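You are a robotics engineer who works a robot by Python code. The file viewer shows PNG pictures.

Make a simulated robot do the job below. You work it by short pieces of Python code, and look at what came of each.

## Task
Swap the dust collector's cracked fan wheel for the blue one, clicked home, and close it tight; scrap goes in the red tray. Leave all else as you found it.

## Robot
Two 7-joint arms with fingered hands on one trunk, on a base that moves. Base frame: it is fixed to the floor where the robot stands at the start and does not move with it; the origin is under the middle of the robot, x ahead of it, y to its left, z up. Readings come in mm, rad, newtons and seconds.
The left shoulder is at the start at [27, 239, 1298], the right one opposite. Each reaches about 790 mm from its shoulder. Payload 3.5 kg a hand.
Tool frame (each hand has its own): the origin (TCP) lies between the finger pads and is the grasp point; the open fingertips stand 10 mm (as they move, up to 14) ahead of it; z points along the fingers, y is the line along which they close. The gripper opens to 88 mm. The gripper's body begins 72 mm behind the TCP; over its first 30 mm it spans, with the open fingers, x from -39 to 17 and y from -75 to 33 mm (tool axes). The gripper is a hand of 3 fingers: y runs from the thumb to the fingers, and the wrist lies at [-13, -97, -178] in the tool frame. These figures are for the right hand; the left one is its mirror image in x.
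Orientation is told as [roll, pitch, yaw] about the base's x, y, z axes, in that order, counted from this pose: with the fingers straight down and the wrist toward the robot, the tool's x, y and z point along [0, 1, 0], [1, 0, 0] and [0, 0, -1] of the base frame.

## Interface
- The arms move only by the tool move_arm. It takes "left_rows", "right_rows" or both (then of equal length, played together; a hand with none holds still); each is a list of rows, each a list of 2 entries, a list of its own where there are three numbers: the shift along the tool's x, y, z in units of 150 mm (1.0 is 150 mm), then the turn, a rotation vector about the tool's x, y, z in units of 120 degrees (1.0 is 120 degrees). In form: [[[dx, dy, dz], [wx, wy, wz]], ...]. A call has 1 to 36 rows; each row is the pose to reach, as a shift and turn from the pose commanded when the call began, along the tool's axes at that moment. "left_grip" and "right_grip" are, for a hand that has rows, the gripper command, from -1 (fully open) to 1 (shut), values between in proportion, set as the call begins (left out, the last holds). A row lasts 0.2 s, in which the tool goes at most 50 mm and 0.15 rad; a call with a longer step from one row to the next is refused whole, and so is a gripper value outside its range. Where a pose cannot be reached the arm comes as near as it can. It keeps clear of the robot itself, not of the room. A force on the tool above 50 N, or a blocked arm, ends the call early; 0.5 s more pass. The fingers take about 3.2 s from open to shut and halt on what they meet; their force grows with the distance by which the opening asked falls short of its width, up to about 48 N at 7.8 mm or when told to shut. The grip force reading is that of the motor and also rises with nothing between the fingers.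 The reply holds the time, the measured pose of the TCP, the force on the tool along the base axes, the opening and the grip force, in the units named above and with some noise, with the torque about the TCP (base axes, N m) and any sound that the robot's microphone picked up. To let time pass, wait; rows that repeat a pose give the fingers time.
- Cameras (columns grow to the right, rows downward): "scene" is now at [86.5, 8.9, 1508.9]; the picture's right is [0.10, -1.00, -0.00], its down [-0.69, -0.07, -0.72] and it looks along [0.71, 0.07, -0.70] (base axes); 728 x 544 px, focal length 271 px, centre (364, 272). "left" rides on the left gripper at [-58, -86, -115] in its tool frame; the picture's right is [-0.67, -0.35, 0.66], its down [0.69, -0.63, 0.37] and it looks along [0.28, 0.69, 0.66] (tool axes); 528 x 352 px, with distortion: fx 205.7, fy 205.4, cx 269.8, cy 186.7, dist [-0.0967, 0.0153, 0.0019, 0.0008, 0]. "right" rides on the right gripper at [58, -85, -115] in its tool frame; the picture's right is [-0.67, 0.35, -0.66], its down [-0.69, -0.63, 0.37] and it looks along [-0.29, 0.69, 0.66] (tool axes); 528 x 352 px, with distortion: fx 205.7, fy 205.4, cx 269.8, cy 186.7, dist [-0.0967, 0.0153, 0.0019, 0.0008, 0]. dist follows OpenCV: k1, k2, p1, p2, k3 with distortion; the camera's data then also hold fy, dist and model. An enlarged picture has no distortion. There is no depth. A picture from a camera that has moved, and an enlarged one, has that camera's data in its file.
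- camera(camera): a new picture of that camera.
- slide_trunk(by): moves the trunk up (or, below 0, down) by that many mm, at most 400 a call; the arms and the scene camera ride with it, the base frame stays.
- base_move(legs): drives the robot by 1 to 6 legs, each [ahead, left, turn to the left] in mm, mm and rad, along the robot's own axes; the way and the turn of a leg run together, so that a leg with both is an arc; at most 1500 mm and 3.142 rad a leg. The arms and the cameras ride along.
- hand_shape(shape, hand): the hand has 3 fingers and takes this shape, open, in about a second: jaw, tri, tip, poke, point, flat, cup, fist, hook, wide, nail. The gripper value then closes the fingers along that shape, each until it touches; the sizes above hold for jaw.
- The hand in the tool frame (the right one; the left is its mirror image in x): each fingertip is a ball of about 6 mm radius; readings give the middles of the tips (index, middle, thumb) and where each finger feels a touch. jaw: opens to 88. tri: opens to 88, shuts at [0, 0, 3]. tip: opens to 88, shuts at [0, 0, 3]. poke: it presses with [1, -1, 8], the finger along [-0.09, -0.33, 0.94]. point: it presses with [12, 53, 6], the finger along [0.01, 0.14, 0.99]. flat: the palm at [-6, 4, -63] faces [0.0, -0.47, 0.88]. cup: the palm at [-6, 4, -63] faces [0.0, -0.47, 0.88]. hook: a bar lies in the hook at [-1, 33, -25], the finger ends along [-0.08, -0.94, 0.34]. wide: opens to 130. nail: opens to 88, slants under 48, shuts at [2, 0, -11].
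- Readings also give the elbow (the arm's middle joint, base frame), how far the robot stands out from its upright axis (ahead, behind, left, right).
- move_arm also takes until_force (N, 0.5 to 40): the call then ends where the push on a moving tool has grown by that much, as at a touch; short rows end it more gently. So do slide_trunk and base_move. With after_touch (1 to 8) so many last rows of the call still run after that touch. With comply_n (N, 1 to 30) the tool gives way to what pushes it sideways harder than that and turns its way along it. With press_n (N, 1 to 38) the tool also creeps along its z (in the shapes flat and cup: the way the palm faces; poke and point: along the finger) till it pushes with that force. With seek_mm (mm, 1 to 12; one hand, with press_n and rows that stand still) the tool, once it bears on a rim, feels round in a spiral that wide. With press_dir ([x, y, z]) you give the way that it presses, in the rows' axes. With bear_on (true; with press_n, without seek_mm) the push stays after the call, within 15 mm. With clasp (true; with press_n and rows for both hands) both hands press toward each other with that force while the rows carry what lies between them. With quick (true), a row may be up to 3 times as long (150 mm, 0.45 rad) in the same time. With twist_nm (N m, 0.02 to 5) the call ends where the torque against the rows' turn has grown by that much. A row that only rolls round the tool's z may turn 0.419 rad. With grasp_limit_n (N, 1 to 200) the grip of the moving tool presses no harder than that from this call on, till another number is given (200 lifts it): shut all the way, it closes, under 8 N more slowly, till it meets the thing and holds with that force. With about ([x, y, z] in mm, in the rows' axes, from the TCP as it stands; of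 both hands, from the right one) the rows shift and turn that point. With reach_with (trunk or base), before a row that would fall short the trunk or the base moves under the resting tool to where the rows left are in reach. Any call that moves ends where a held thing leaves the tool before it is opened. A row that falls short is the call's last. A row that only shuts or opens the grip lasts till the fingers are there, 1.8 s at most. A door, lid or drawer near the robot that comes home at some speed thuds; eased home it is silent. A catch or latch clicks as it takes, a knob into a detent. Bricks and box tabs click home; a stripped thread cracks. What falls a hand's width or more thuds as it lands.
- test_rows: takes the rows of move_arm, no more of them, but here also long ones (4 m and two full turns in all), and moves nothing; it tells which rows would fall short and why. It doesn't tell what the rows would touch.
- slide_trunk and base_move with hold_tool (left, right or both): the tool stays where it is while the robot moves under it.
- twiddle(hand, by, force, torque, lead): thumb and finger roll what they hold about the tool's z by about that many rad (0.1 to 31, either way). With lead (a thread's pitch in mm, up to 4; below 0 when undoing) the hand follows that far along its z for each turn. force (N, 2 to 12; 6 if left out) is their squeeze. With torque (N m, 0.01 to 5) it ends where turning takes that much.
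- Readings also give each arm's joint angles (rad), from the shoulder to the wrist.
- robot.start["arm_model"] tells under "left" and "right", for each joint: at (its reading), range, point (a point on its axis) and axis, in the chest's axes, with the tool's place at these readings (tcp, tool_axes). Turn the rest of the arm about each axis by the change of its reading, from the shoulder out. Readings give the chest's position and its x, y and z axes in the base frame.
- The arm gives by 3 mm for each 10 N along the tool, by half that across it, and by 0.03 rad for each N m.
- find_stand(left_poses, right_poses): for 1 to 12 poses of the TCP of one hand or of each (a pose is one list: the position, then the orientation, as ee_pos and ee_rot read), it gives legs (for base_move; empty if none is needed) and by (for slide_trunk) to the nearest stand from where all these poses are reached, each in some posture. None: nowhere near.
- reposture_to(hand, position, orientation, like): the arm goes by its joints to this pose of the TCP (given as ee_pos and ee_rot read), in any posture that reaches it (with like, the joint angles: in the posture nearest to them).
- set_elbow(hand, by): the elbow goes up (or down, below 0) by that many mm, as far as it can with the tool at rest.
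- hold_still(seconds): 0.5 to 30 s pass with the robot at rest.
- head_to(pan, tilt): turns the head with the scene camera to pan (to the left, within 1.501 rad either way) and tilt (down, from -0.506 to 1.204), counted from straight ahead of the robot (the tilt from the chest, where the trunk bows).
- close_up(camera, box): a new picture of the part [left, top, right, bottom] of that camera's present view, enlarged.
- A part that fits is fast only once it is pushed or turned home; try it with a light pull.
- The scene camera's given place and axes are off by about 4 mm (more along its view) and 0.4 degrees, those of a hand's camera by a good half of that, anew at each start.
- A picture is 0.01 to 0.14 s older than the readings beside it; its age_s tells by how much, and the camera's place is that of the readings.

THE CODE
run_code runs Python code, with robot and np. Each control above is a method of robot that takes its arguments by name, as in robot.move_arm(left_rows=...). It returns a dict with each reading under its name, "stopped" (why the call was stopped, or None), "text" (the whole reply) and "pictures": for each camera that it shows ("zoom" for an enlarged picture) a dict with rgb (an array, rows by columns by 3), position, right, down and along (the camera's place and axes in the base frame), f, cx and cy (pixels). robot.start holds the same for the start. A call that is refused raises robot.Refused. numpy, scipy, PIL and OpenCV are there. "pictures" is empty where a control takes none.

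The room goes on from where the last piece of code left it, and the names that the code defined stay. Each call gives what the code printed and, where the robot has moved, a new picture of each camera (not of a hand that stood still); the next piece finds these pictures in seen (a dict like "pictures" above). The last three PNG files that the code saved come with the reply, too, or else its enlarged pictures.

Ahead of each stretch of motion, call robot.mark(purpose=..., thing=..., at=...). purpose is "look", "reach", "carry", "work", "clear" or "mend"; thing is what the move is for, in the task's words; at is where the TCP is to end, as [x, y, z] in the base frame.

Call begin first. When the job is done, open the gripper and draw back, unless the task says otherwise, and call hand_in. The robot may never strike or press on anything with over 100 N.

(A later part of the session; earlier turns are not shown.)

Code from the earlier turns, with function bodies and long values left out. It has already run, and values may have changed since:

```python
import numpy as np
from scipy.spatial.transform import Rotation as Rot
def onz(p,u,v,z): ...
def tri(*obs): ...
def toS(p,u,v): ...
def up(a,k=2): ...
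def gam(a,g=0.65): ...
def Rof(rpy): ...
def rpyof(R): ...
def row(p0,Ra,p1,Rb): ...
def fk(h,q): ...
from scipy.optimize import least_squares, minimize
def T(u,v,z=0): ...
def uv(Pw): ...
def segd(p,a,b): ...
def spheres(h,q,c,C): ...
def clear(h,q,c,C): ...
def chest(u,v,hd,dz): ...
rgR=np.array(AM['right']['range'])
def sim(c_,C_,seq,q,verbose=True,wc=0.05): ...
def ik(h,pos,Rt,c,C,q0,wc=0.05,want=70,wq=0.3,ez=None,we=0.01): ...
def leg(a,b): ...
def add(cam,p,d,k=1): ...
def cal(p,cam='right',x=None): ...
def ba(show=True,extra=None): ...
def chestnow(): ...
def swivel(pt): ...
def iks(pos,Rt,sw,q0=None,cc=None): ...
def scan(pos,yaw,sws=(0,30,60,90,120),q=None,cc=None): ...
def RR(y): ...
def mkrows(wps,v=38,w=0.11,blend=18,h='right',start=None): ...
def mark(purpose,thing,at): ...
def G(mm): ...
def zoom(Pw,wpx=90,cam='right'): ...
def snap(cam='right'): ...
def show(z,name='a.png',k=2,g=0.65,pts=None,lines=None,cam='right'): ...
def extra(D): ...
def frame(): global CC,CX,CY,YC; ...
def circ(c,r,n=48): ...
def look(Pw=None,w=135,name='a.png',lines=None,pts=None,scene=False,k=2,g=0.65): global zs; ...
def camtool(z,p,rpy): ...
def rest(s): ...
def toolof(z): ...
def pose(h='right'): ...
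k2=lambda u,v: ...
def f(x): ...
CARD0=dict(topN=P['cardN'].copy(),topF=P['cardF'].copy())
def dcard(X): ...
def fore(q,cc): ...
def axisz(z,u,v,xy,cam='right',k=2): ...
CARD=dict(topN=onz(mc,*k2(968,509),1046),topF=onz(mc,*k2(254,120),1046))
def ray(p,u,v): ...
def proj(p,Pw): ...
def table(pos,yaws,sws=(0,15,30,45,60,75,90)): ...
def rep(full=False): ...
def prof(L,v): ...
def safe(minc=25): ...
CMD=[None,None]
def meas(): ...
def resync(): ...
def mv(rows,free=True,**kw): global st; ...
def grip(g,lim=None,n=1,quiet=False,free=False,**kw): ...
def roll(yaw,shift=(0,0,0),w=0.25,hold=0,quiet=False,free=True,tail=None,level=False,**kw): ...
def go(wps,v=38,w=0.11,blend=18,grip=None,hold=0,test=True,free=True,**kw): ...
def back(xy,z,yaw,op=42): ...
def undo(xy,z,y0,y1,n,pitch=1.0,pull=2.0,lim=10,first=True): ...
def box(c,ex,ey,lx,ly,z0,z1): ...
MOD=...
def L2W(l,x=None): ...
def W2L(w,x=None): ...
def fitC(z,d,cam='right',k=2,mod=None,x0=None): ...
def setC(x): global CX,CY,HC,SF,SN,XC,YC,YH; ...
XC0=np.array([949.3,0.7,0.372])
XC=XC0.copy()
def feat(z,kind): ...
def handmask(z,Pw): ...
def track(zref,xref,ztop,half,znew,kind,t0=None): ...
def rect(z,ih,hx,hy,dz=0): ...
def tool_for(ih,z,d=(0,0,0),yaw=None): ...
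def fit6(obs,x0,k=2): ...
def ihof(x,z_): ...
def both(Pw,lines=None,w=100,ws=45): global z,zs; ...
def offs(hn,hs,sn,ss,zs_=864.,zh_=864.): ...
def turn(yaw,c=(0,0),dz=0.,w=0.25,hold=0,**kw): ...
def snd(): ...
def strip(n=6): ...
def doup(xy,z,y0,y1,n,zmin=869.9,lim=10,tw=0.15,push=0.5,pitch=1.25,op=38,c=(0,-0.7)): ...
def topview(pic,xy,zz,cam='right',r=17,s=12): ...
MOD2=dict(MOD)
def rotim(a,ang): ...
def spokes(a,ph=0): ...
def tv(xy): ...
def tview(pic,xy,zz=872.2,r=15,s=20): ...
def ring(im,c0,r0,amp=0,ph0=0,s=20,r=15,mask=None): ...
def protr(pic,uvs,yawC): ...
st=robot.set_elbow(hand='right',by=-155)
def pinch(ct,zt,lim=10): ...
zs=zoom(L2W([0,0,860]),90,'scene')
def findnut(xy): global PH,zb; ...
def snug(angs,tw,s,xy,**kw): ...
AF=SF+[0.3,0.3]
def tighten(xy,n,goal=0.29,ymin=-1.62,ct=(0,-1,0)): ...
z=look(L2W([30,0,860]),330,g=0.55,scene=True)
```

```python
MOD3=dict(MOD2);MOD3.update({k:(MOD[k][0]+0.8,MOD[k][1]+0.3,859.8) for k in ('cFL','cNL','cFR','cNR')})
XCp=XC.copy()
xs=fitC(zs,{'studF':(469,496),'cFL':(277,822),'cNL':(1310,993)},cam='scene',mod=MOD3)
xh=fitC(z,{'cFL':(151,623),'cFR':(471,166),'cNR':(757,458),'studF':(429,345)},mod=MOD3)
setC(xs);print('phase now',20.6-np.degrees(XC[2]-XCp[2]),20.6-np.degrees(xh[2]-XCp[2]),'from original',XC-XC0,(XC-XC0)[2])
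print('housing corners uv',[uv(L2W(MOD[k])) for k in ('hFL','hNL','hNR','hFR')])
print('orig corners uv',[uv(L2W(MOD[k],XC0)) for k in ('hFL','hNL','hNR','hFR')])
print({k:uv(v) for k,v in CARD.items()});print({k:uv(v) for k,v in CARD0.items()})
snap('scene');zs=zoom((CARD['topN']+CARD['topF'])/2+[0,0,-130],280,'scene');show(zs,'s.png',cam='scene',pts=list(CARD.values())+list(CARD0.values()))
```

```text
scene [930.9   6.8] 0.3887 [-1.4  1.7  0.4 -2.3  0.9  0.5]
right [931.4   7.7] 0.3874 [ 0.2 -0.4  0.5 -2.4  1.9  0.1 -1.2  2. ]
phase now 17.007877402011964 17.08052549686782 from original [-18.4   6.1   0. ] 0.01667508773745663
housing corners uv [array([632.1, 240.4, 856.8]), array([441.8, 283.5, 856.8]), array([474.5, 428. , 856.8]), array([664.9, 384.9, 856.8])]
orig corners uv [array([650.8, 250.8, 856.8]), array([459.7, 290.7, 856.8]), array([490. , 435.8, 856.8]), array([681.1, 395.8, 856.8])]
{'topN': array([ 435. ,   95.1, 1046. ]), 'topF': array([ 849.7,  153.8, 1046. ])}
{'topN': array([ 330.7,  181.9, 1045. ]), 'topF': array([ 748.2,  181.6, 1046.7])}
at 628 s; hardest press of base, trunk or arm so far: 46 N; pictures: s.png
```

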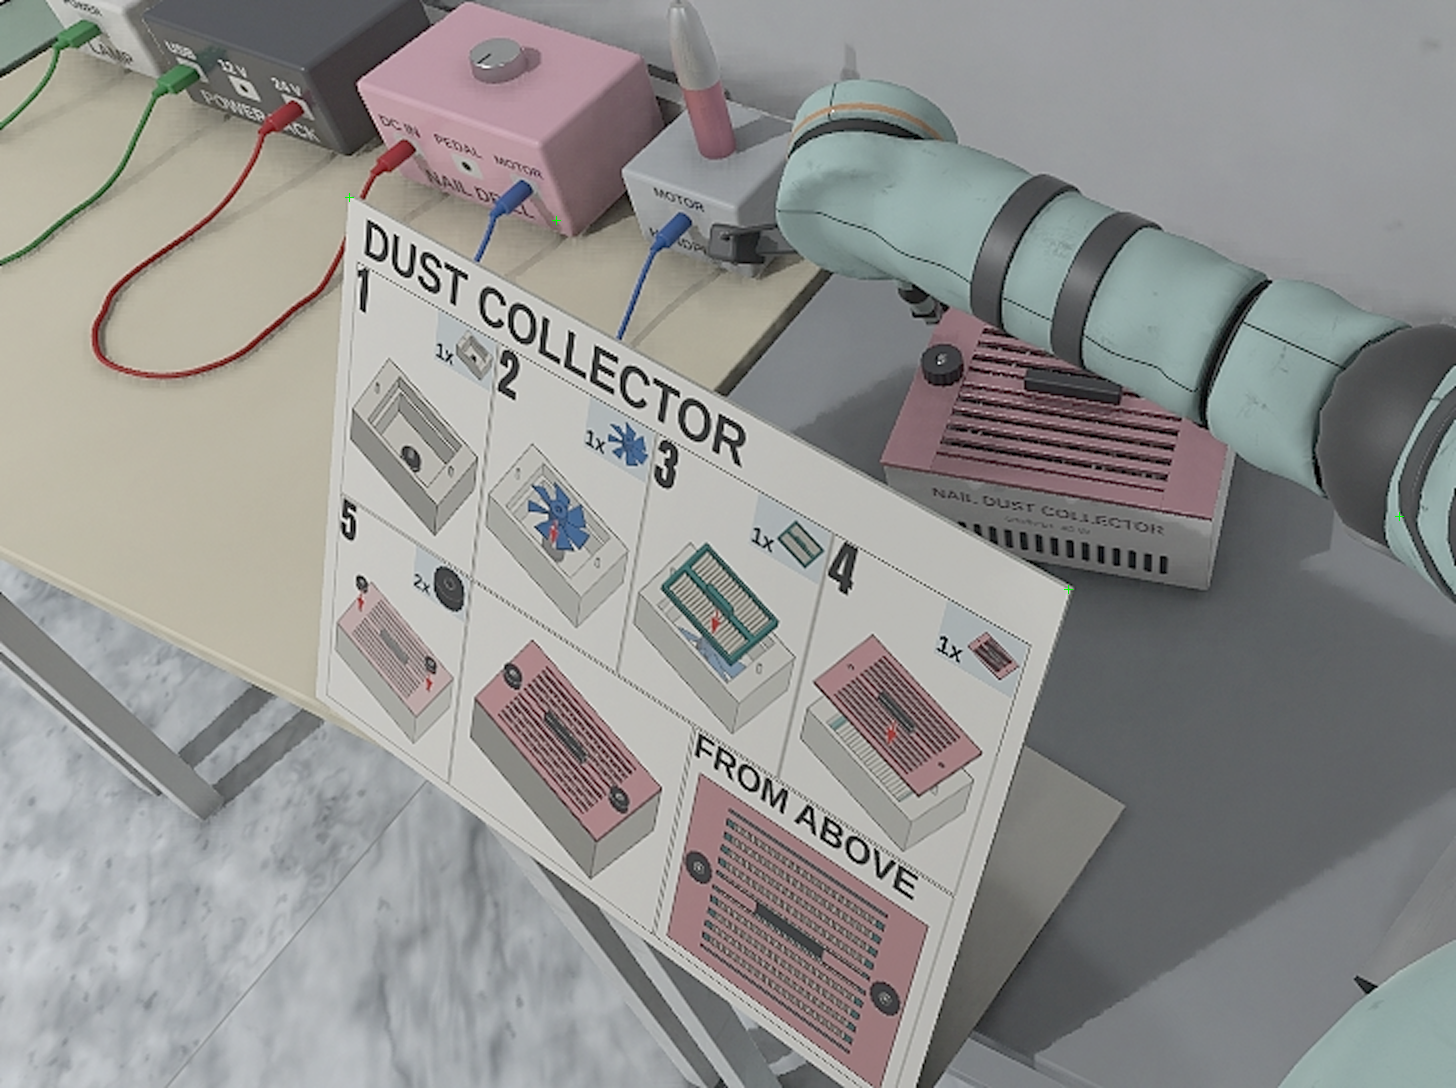

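```python
def cardframe(C):
    e=C['topF']-C['topN'];e[2]=0;e/=np.linalg.norm(e);b=np.cross(e,[0,0,1.]);s=-0.5*b+np.array([0,0,-0.866]);n=-0.866*b+np.array([0,0,0.5]);return e,b,s/np.linalg.norm(s),n/np.linalg.norm(n)
def cardgrip(C,down=100,inn=22,al=65,sg=1):
    e,b,s,n=cardframe(C);a=np.radians(al);zz=np.sin(a)*e+np.cos(a)*s;y=sg*n
    return C['topN']+down*s+inn*e-2*n,np.stack([np.cross(y,zz),y,zz],1)
for sg in (1,-1):
  for al in (55,80):
    for C in (CARD,CARD0):
        p,R=cardgrip(C,110,22,al,sg);print('sg',sg,'al',al,'tcp',uv(p),'cam',uv(p+R@[58,-85,-115]),'wrist',uv(p+R@[-13,-97,-178]),'turn',round(Rot.from_matrix(CMD[1].T@R).magnitude(),2))
        for sw in (20,50,80,110):
            best=None
            for q0 in ([-0.4,0.9,0,1.7,1.3,-0.6,-0.4],[-0.4,0.5,0,1.7,0.3,-1.2,1.4],[-0.4,0.5,0,1.7,0,0.6,-1.0],[-0.4,0.5,0,1.7,2.3,-1.2,-1.4]):
                q,e=iks(p,R,sw,np.array(q0));c=e+0.01*np.abs(q[4:]).sum()
                if best is None or c<best[0]: best=(c,q,e)
            _,q,e=best;X,r,_,_,pt=spheres('right',q,*chestnow())
            print('     sw',round(swivel(pt)),'err',round(e,1),'elbow',uv(pt[3]),np.round(q,2).tolist())
print('shoulder',uv(pt[1]))
```

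```text
sg 1 al 55 tcp [464.2  45.5 949.7] cam [326.4 109.6 923.2] wrist [307.6 165.1 998.9] turn 2.58
     sw 20 err 0.0 elbow [  91.6  -24.4 1008.9] [-0.42, 0.05, 0.34, 2.01, -2.0, 1.7, 0.34]
     sw 50 err 0.0 elbow [  38.9   76.5 1049.5] [-0.49, 0.47, 0.03, 2.01, -1.48, 1.15, 0.42]
     sw 80 err 0.0 elbow [  44.2  178.1 1112.6] [-0.44, 0.9, -0.29, 2.01, -0.8, 0.73, 0.16]
     sw 110 err 0.0 elbow [ 104.7  254.5 1181.2] [-0.15, 1.27, -0.79, 2.03, 0.15, 0.64, -0.63]
sg 1 al 55 tcp [352.7 128.7 948.8] cam [225.3 211.6 922.2] wrist [214.5 269.2 997.9] turn 2.7
     sw 22 err 0.2 elbow [ 115.9   -1.1 1001. ] [-0.29, 0.05, 0.86, 1.81, -2.64, 2.83, -0.44]
     sw 50 err 0.0 elbow [  34.3   50.  1044.2] [-0.52, 0.35, 0.51, 1.8, -1.81, 2.06, -0.01]
     sw 80 err 0.0 elbow [  -6.2  126.  1113.7] [-0.65, 0.72, 0.19, 1.79, -1.25, 1.59, -0.03]
     sw 110 err 0.0 elbow [  10.   203.6 1188.7] [-0.66, 1.12, -0.14, 1.79, -0.69, 1.31, -0.3]
sg 1 al 80 tcp [464.2  45.5 949.7] cam [334.4  82.7 875.1] wrist [278.  126.  939.1] turn 2.52
     sw 20 err 0.0 elbow [  74.4  -60.  1019.6] [-0.52, -0.03, 0.27, 1.89, -1.61, 1.52, -0.18]
     sw 50 err 0.0 elbow [  26.2   40.  1047.2] [-0.56, 0.38, -0.06, 1.88, -1.03, 1.07, -0.3]
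     sw 80 err 0.0 elbow [  34.5  144.5 1090. ] [-0.47, 0.78, -0.41, 1.89, -0.31, 0.86, -0.77]
     sw 110 err 0.0 elbow [  95.4  227.  1136.1] [-0.18, 1.1, -0.91, 1.91, 0.34, 1.0, -1.39]
sg 1 al 80 tcp [352.7 128.7 948.8] cam [229.4 183.8 874.1] wrist [179.8 234.7 938.1] turn 2.63
     sw 20 err 0.0 elbow [128.7 -41.6 999.1] [-0.29, -0.1, 0.97, 1.69, -2.41, 2.74, -0.7]
     sw 50 err 0.0 elbow [  37.9    4.2 1034.7] [-0.55, 0.19, 0.52, 1.68, -1.62, 2.04, -0.4]
     sw 80 err 0.0 elbow [  -9.4   79.7 1088.9] [-0.67, 0.55, 0.16, 1.67, -1.07, 1.65, -0.51]
     sw 110 err 0.0 elbow [  -3.8  163.8 1147.3] [-0.66, 0.93, -0.21, 1.67, -0.56, 1.48, -0.82]
sg -1 al 55 tcp [464.2  45.5 949.7] cam [ 406.2   20.2 1090.5] wrist [ 317.8  -13.9 1077.4] turn 1.22
     sw 20 err 0.0 elbow [  48.    78.7 1044.7] [-0.45, 0.52, -0.56, 2.46, 2.24, 1.53, -0.94]
     sw 50 err 0.0 elbow [ 122.3  196.5 1085.2] [-0.1, 0.9, -0.93, 2.48, 2.16, 1.82, -0.59]
     sw 80 err 2.9 elbow [ 247.5  254.1 1147.1] [0.51, 1.06, -1.58, 2.48, 2.13, 2.1, -0.21]
     sw 110 err 0.0 elbow [ 374.7  235.  1209.8] [1.08, 0.91, -2.19, 2.48, 2.23, 2.26, 0.2]
sg -1 al 55 tcp [352.7 128.7 948.8] cam [ 291.8  111.8 1089.5] wrist [ 199.4   90.5 1076.5] turn 1.16
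     sw 21 err 0.2 elbow [  73.7 -167.  1061.9] [-0.75, -0.37, 0.51, 2.48, 1.06, -1.31, 1.31]
     sw 50 err 0.0 elbow [ -27.6  -83.9 1097. ] [-0.93, 0.07, 0.23, 2.47, 0.79, -0.95, 1.68]
     sw 80 err 0.0 elbow [ -72.    35.8 1152.2] [-0.99, 0.55, 0.02, 2.47, 0.32, -0.74, 2.35]
     sw 110 err 0.0 elbow [ -44.9  156.7 1212. ] [-0.94, 1.03, -0.2, 2.47, 2.56, 0.82, -0.38]
sg -1 al 80 tcp [464.2  45.5 949.7] cam [ 366.9   -3.7 1059. ] wrist [ 298.9  -53.6 1013.9] turn 1.61
     sw 20 err 0.0 elbow [  79.4  128.2 1051. ] [-0.28, 0.68, -0.94, 2.27, 1.64, 1.64, -0.21]
     sw 50 err 0.0 elbow [ 202.4  208.6 1081.8] [0.24, 0.87, -1.48, 2.28, 0.02, -2.28, -1.69]
     sw 73 err 2.2 elbow [ 308.3  217.5 1117. ] [0.66, 0.82, -1.93, 2.28, 0.72, -2.83, -0.91]
     sw 84 err 9.8 elbow [ 333.   218.3 1133.7] [0.78, 0.82, -2.05, 2.29, 0.8, -2.83, -0.79]
sg -1 al 80 tcp [352.7 128.7 948.8] cam [ 249.5   93.7 1058. ] wrist [ 175.1   53.9 1012.9] turn 1.55
     sw 38 err 3.4 elbow [  48.  -188.8 1093. ] [-0.94, -0.37, 0.33, 2.29, 1.35, -0.66, 0.89]
     sw 50 err 0.0 elbow [  10.8 -163.9 1102.4] [-0.99, -0.22, 0.23, 2.29, 1.29, -0.49, 0.94]
     sw 80 err 0.0 elbow [ -61.8  -56.5 1131.9] [-1.04, 0.25, -0.03, 2.28, 2.6, 0.17, -0.47]
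     sw 110 err 0.0 elbow [ -69.2   69.2 1163.3] [-0.97, 0.7, -0.29, 2.29, 1.77, 0.64, 0.35]
shoulder [ 186.2  -17.3 1300.4]
at 628 s; hardest press of base, trunk or arm so far: 46 N; pictures: none, as the robot has not moved
```

```python
pg,Rg=cardgrip(CARD,110,22,65,1);pre=pg-Rg[:,2]*62
print(uv(pg),uv(pre))
rv=Rot.from_matrix(CMD[1].T@Rg).as_rotvec();Rf=lambda t: CMD[1]@Rot.from_rotvec(rv*t).as_matrix()
def simrows(rows,q=None,C=None,every=2):
    c,Cm=chestnow();q=np.array(st['right_joint angles']) if q is None else q
    for i,r in enumerate(rows):
        p=CMD[0]+CMD[1]@np.array(r[0])*150;R=CMD[1]@Rot.from_rotvec(np.array(r[1])*np.radians(120)).as_matrix();q0=q.copy()
        def f(q):
            p_,R_,pt,ax=fk('right',q);return np.r_[Cm@p_+c-p,200*Rot.from_matrix(Cm@R_@R.T).as_rotvec(),2*(q-q0)]
        s=least_squares(f,q0,bounds=(rgR[:,0],rgR[:,1]));q=s.x;X,rr,_,_,pt=spheres('right',q,c,Cm);d=dcard(X)-rr
        if i%every==0 or i==len(rows)-1: print(i,'tcp',uv(p),'sw',round(swivel(pt)),'elbow',uv(pt[3]),'card',round(d.min()),d.argmin(),'wall',round((535-uv(X)[:,1]-rr).min()),'low',round((X[:,2]-rr).min()),np.round(q,1).tolist())
    return q
WP=[(T(590,335,935),Rf(0.12)),(T(440,300,975),Rf(0.5)),(T(365,170,985),Rf(0.85)),(pre-Rg[:,2]*35+[0,0,-10],Rg),(pre,Rg)]
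rows=mkrows(WP,36,0.12,18,start=tuple(CMD));print(len(rows),robot.test_rows(right_rows=rows)['text'])
simrows(rows)
```

```text
[464.2  45.5 949.7] [406.7  50.6 972.4]
24 every row is in reach
right fingertips at the last pose, as now bent (base frame): [[742.0, 268.0, 973.0], [700.0, 245.0, 993.0], [738.0, 258.0, 967.0]]
0 tcp [635.  329.7 903.3] sw 47 elbow [ 311.9  189.1 1087.8] card 68 17 wall 138 low 895 [0.5, 0.6, -0.3, 1.3, 0.6, -1.7, 1.7]
2 tcp [599.4 333.6 928. ] sw 55 elbow [ 246.7  212.3 1089.5] card 73 17 wall 139 low 914 [0.3, 0.8, -0.3, 1.6, 0.6, -1.6, 1.7]
4 tcp [561.5 328.4 942.6] sw 66 elbow [ 179.4  229.2 1107.4] card 69 21 wall 153 low 921 [0.1, 0.9, -0.3, 1.8, 0.4, -1.3, 1.6]
6 tcp [524.5 319.7 952.5] sw 77 elbow [ 119.8  236.  1135.8] card 69 21 wall 171 low 925 [-0.1, 1.1, -0.3, 2.0, 0.2, -1.1, 1.6]
8 tcp [487.4 311.1 962.4] sw 87 elbow [  67.   228.3 1161.6] card 79 21 wall 191 low 929 [-0.4, 1.1, -0.2, 2.0, -0.2, -0.8, 1.7]
10 tcp [450.6 302.  972.1] sw 88 elbow [  15.2  192.2 1160.9] card 115 21 wall 211 low 934 [-0.6, 1.0, 0.0, 2.0, -0.7, -0.4, 1.7]
12 tcp [425.5 274.8 976.9] sw 70 elbow [ -11.6  102.1 1103. ] card 129 20 wall 239 low 936 [-0.7, 0.6, 0.3, 2.0, -1.0, 0.2, 1.3]
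14 tcp [405.4 240.  979.6] sw 64 elbow [ -15.7   55.2 1085.4] card 105 22 wall 258 low 937 [-0.7, 0.5, 0.4, 2.0, -1.0, 0.6, 0.9]
16 tcp [385.2 205.1 982.3] sw 67 elbow [ -24.1   41.1 1089.7] card 70 22 wall 260 low 935 [-0.7, 0.4, 0.4, 2.0, -1.0, 0.9, 0.6]
18 tcp [367.6 166.6 984.1] sw 72 elbow [ -33.9   40.3 1100. ] card 55 22 wall 264 low 925 [-0.8, 0.4, 0.4, 2.0, -1.0, 1.1, 0.3]
20 tcp [370.8  98.2 979. ] sw 74 elbow [ -37.8   36.1 1103.5] card 53 22 wall 300 low 913 [-0.8, 0.5, 0.2, 2.0, -1.1, 1.2, 0.1]
22 tcp [398.7  52.  973.2] sw 67 elbow [ -22.7   43.9 1089. ] card 46 23 wall 327 low 905 [-0.7, 0.5, 0.1, 2.1, -1.2, 1.2, 0.1]
23 tcp [406.7  50.6 972.4] sw 64 elbow [ -17.4   46.2 1084.3] card 39 23 wall 328 low 904 [-0.7, 0.5, 0.1, 2.1, -1.3, 1.2, 0.1]
at 628 s; hardest press of base, trunk or arm so far: 46 N; pictures: scene
```

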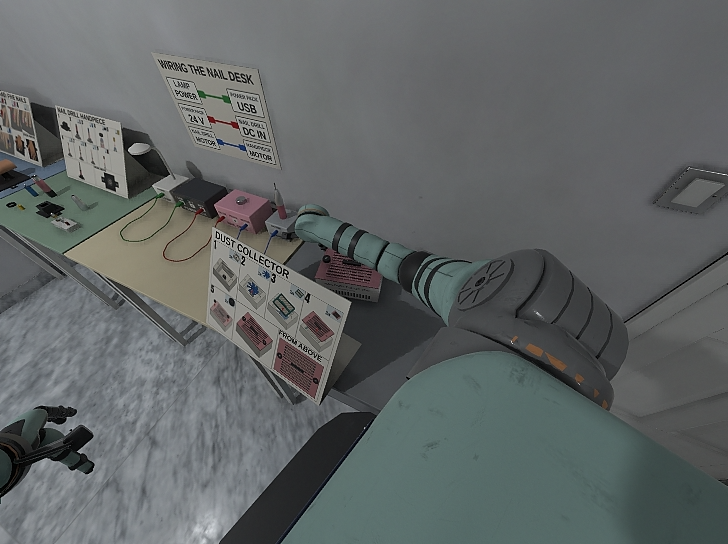

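```python
mark('mend','instruction card',pg)
st=robot.hand_shape(shape='jaw',hand='right');rep()
go([(T(590,337,938),Rf(0.12)),(T(430,305,978),Rf(0.5)),(T(345,175,985),Rf(0.88)),(T(350,120,982),Rg)],v=36,w=0.12,grip=G(46),grasp_limit_n=20);rep(True);safe()
```

```text
t 629.1 stop None pos [1017.4   27.3  899.5] rot [-0.002, -0.001, -1.165] F [-0.2, -0.4, -0.2] T [-0.04, 0.01, 0.02] gap 79.0 gf 0.1 sw 46 clear [ 69. 137.] tips [[2.6, 48.0, 2.9], [-9.1, 41.1, 4.0], [1.4, -49.1, 1.8]]
t 635.1 stop None pos [694.6 185.1 981.8] rot [-1.137, -0.526, 1.597] F [-0.1, 0.1, 0.4] T [-0.02, 0.02, 0.02] gap 45.3 gf 0.1 sw 72 clear [ 79. 259.] tips [[5.3, 29.5, 3.9], [-9.3, 28.8, 3.0], [0.8, -28.8, 1.9]]
t 635.1 stop None pos [694.6 185.1 981.8] rot [-1.137, -0.526, 1.597] F [-0.1, 0.1, 0.4] T [-0.02, 0.02, 0.02] gap 45.3 gf 0.1 sw 72 clear [ 79. 259.] tips [[5.3, 29.5, 3.9], [-9.3, 28.8, 3.0], [0.8, -28.8, 1.9]]
   q [-0.77, 0.47, 0.34, 1.95, -1.25, 1.51, -0.03] elbow [ -31.5   45.6 1097. ] uv [349.7 119.3 981.8] chest z 1292.2
at 635 s; hardest press of base, trunk or arm so far: 46 N; pictures: scene, right
```

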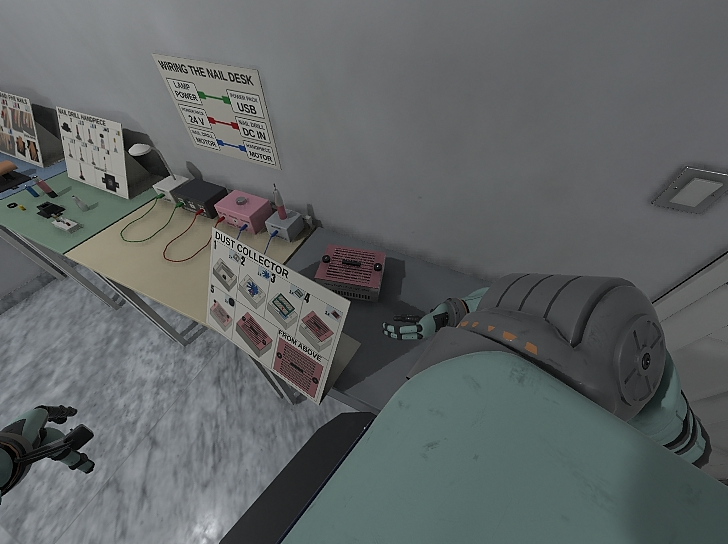

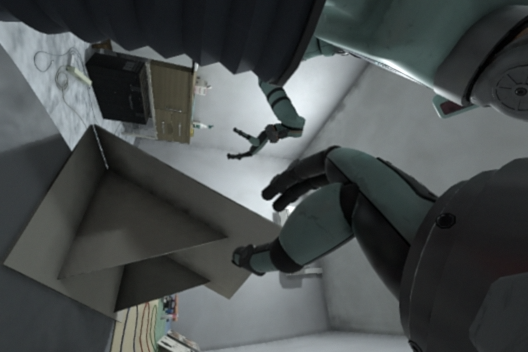

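```python
def cardlines(C):
    e,b,s,n=cardframe(C);a=C['topN'];f=C['topF'];bn=a+297*s;bf=f+297*s
    return [[a,f,bf,bn,a],[np.r_[bn[:2],784],np.r_[(bn+190*b)[:2],784],np.r_[(bf+190*b)[:2],784],np.r_[bf[:2],784]]]
go([(pre-Rg[:,2]*25+[0,0,-5],Rg),(pre,Rg)],v=30,blend=12);safe(20)
snap();z=zoom(pg+[0,0,-30],330);p_,R_=toolof(z)
show(z,'a.png',g=0.5,lines=cardlines(CARD),pts=[pg]+[pg+Rg@np.array(t) for t in st['right_fingertips']])
snap('scene');zs=zoom(pg,160,'scene');show(zs,'s.png',cam='scene',lines=cardlines(CARD),pts=[pg]+[pg+Rg@np.array(t) for t in st['right_fingertips']])
```

```text
t 636.6 stop None pos [740.2 261.8 971.5] rot [-1.138, -0.524, 1.598] F [0.9, -0.2, -0.1] T [-0.02, -0.01, 0.0] gap 45.3 gf 0.0 sw 57 clear [ 39. 327.] tips [[5.3, 29.5, 3.9], [-9.3, 28.8, 3.0], [0.8, -28.8, 1.9]]
at 637 s; hardest press of base, trunk or arm so far: 46 N; pictures: scene, right, a.png, s.png
```

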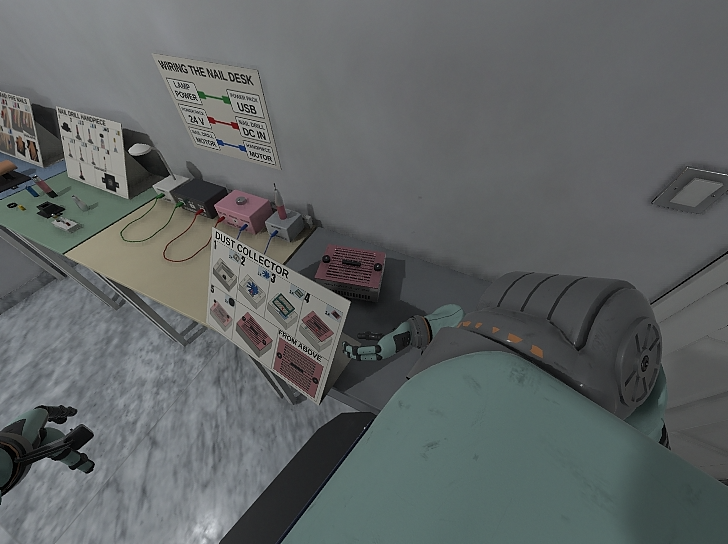

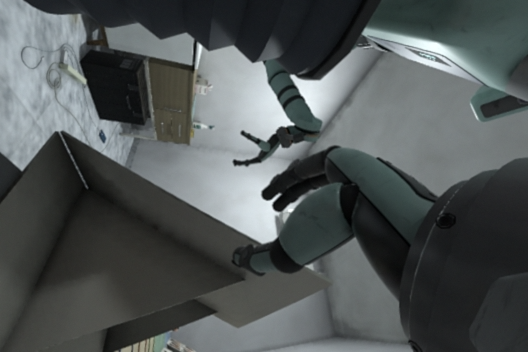

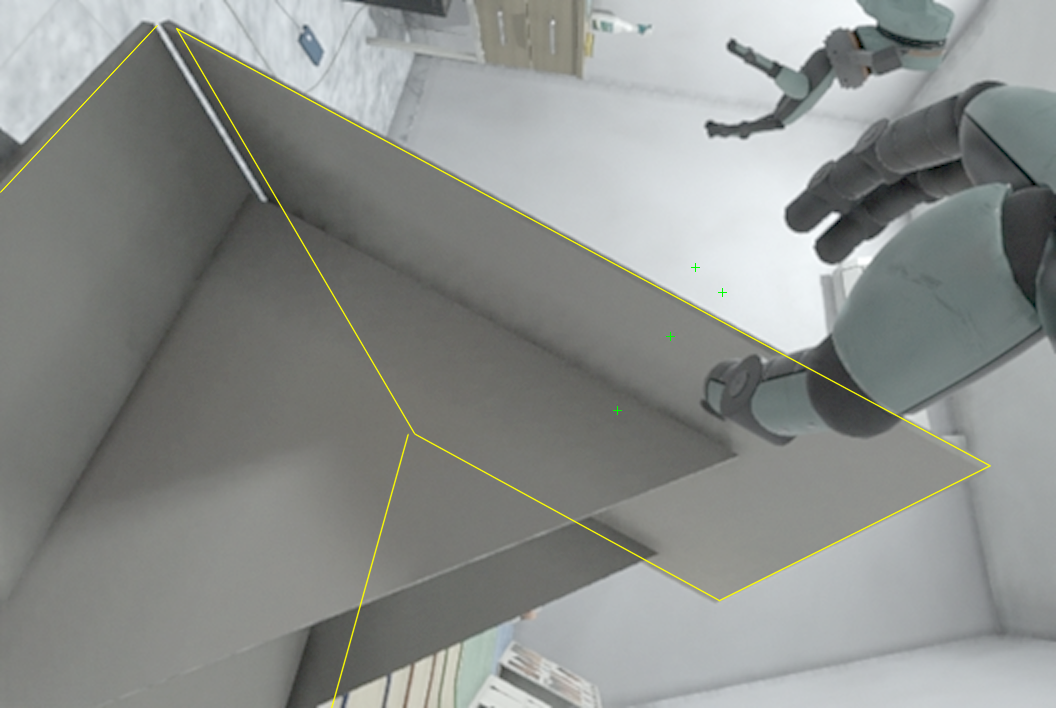

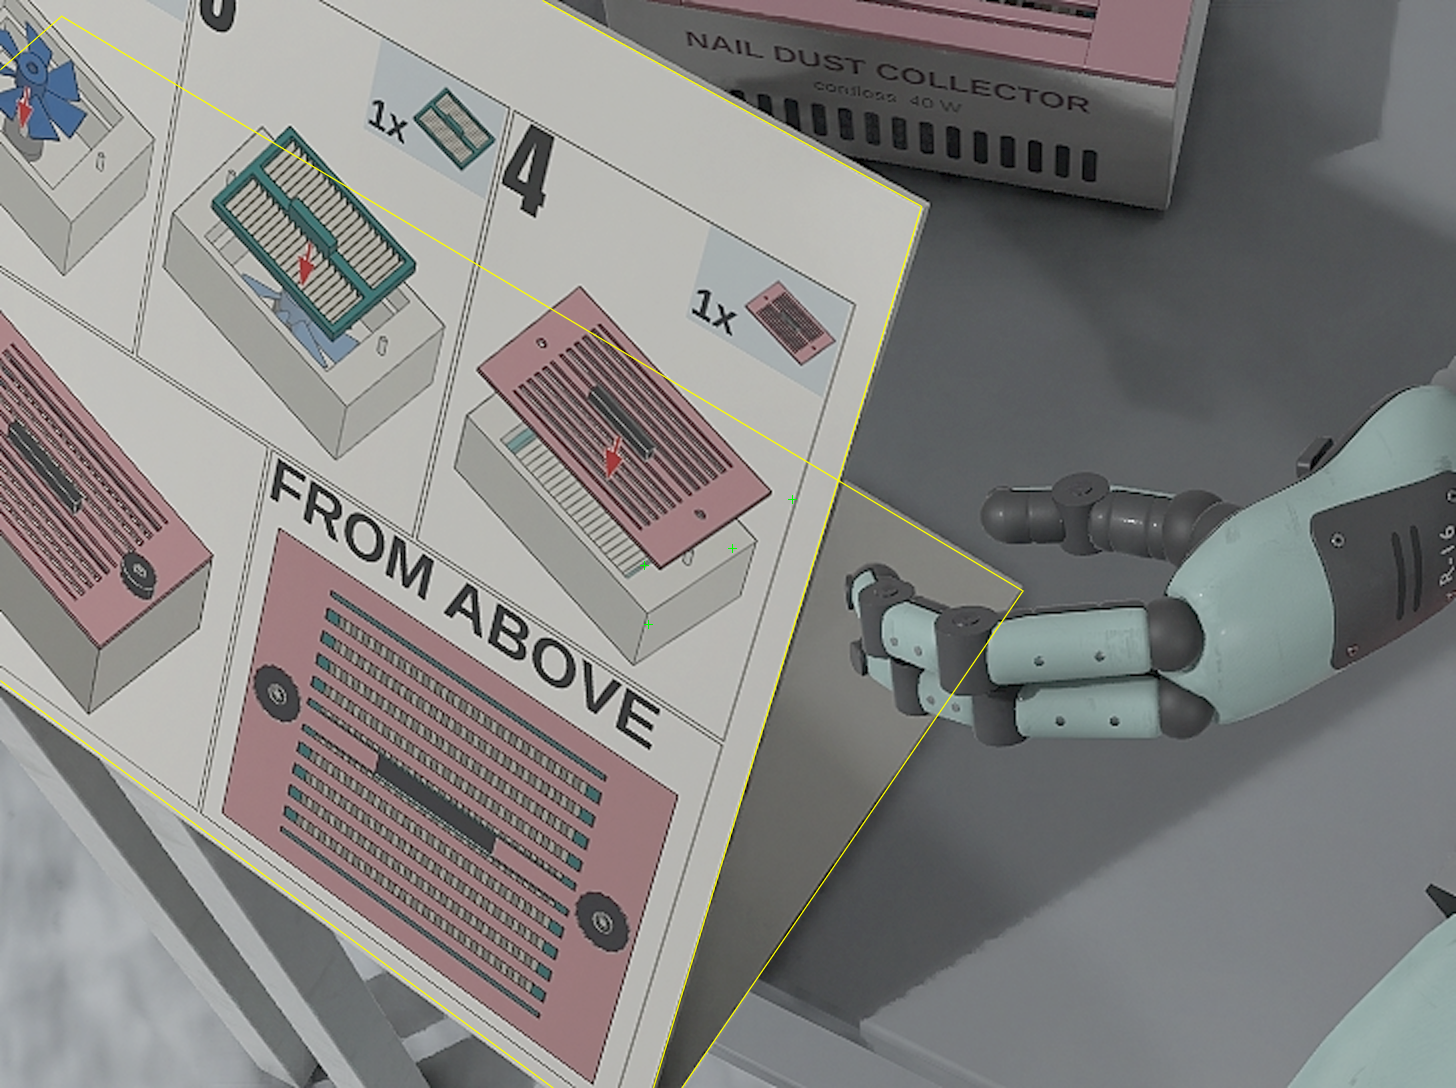

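```python
go([(pg,Rg)],v=18,until_force=3)
if not st['stopped']:
    grip(1,lim=22,n=2);rep(True)
snap();z=zoom(pg+[0,0,-30],330)
show(z,'a.png',g=0.5,lines=cardlines(CARD))
snap('scene');zs=zoom((CARD['topN']+CARD['topF'])/2+[-60,-40,-130],330,'scene');show(zs,'s.png',cam='scene',lines=cardlines(CARD)+cardlines(CARD0))
```

```text
t 640.1 stop None pos [796.2 276.9 949.3] rot [-1.136, -0.524, 1.597] F [0.3, 0.1, -0.4] T [-0.02, -0.03, -0.02] gap 45.3 gf 0.0 sw 43 clear [  3. 333.] tips [[5.3, 29.5, 3.9], [-9.3, 28.8, 3.0], [0.8, -28.8, 1.9]]
t 642.6 stop None pos [796.4 277.3 949.6] rot [-1.136, -0.524, 1.598] F [0.8, 0.2, 1.6] T [0.0, -0.02, 0.01] gap 0.0 gf 21.6 sw 43 clear [  2. 333.] tips [[5.5, 3.4, 3.5], [-9.1, 3.4, 3.2], [0.0, -6.7, 1.4]]
   > right_mean force: [-0.17, 0.34, 0.11]
   > right_touch: [[4.9, -0.6, 3.0], [-9.9, -0.1, 2.7], [0.2, -2.6, 1.4]]
t 642.6 stop None pos [796.4 277.3 949.6] rot [-1.136, -0.524, 1.598] F [0.8, 0.2, 1.6] T [0.0, -0.02, 0.01] gap 0.0 gf 21.6 sw 43 clear [  2. 333.] tips [[5.5, 3.4, 3.5], [-9.1, 3.4, 3.2], [0.0, -6.7, 1.4]]
   q [-0.53, 0.33, 0.08, 1.97, -1.44, 1.2, 0.18] elbow [  38.    33.1 1035.2] uv [465.3  45.2 949.6] chest z 1292.1
   > right_mean force: [-0.17, 0.34, 0.11]
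   > right_touch: [[4.9, -0.6, 3.0], [-9.9, -0.1, 2.7], [0.2, -2.6, 1.4]]
at 643 s; hardest press of base, trunk or arm so far: 46 N; pictures: scene, right, a.png, s.png
```

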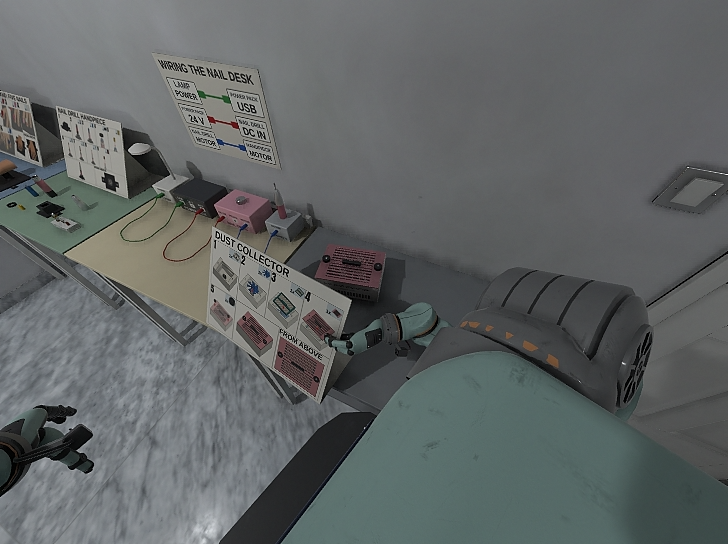

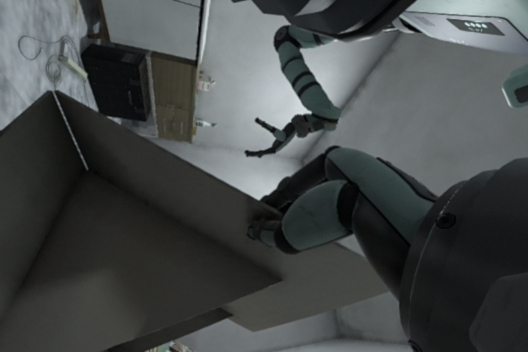

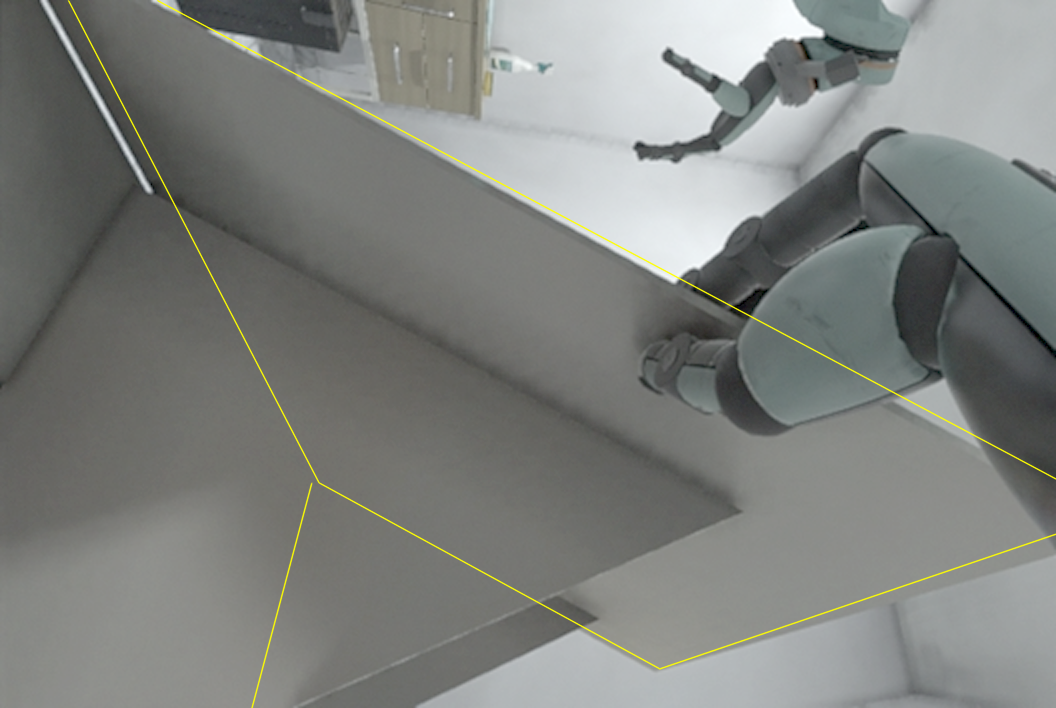

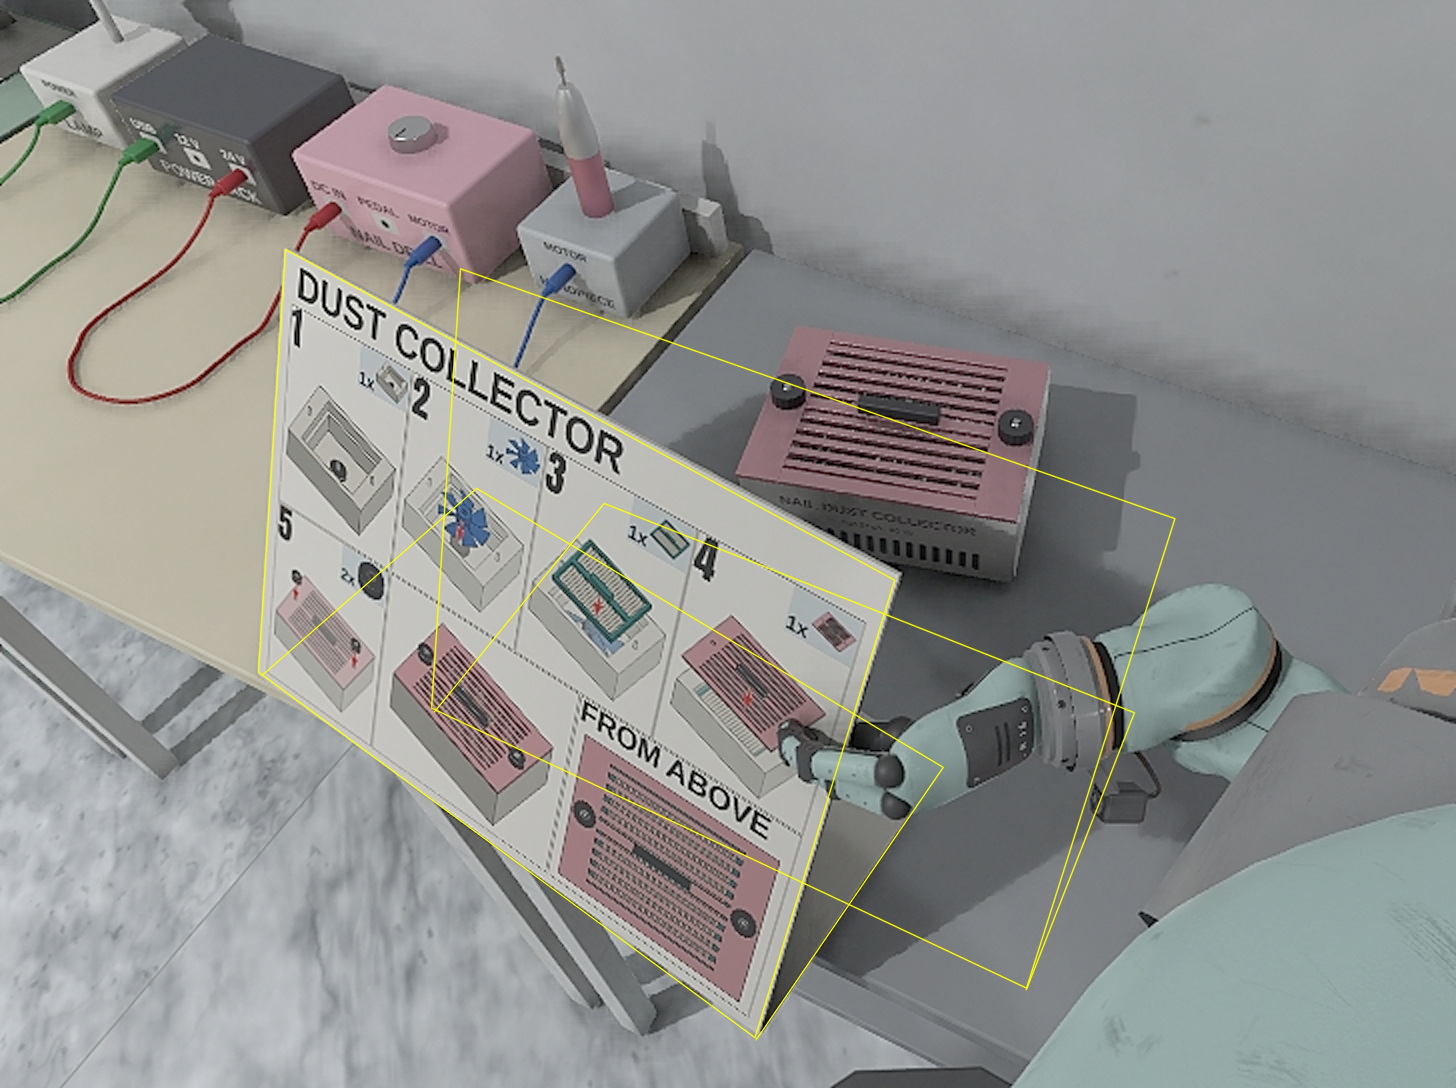

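```python
pg0,Rg0=cardgrip(CARD0,110,22,65,1);pgs=CMD[0].copy();pg0[2]=pgs[2]
Rz=lambda a: Rot.from_euler('z',np.radians(a)).as_matrix()
print(uv(pgs),uv(pg0),np.degrees(Rot.from_matrix(Rg0@Rg.T).as_rotvec()))
mark('mend','instruction card',pg0)
u0,v0,z0=uv(pgs)
go([(T(u0-8,v0+35,z0),Rz(5)@Rg),(T(u0-30,v0+68,z0),Rz(9)@Rg)],v=10,w=0.03,blend=10,until_force=14);rep(True)
def cardview():
    global zs,z
    snap();z=zoom(CMD[0]+[0,0,-50],420);show(z,'a.png',g=0.5)
    snap('scene');zs=zoom((CARD0['topN']+CARD0['topF'])/2+[30,20,-130],330,'scene');show(zs,'s.png',cam='scene',lines=cardlines(CARD0))
cardview()
```

```text
[464.4  45.5 949.5] [352.7 128.7 949.5] [ 0.  -0.   8.1]
t 646.3 stop None pos [778.4 203.5 949.5] rot [-1.14, -0.526, 1.751] F [-0.9, 1.0, 0.0] T [0.01, -0.01, 0.02] gap 0.0 gf 21.5 sw 59 clear [  7. 239.] tips [[5.5, 3.4, 3.5], [-9.6, 3.1, 2.9], [0.0, -6.7, 1.4]]
   > right_touch: [[5.8, -0.3, 3.6], [-10.2, 0.1, 2.6], [0.1, -2.8, 2.4]]
t 646.3 stop None pos [778.4 203.5 949.5] rot [-1.14, -0.526, 1.751] F [-0.9, 1.0, 0.0] T [0.01, -0.01, 0.02] gap 0.0 gf 21.5 sw 59 clear [  7. 239.] tips [[5.5, 3.4, 3.5], [-9.6, 3.1, 2.9], [0.0, -6.7, 1.4]]
   q [-0.46, 0.55, 0.17, 1.76, -1.31, 1.5, 0.01] elbow [  46.   102.6 1057.7] uv [435.4 115.  949.5] chest z 1292.1
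   > right_touch: [[5.8, -0.3, 3.6], [-10.2, 0.1, 2.6], [0.1, -2.8, 2.4]]
at 646 s; hardest press of base, trunk or arm so far: 46 N; pictures: scene, right, a.png, s.png
```

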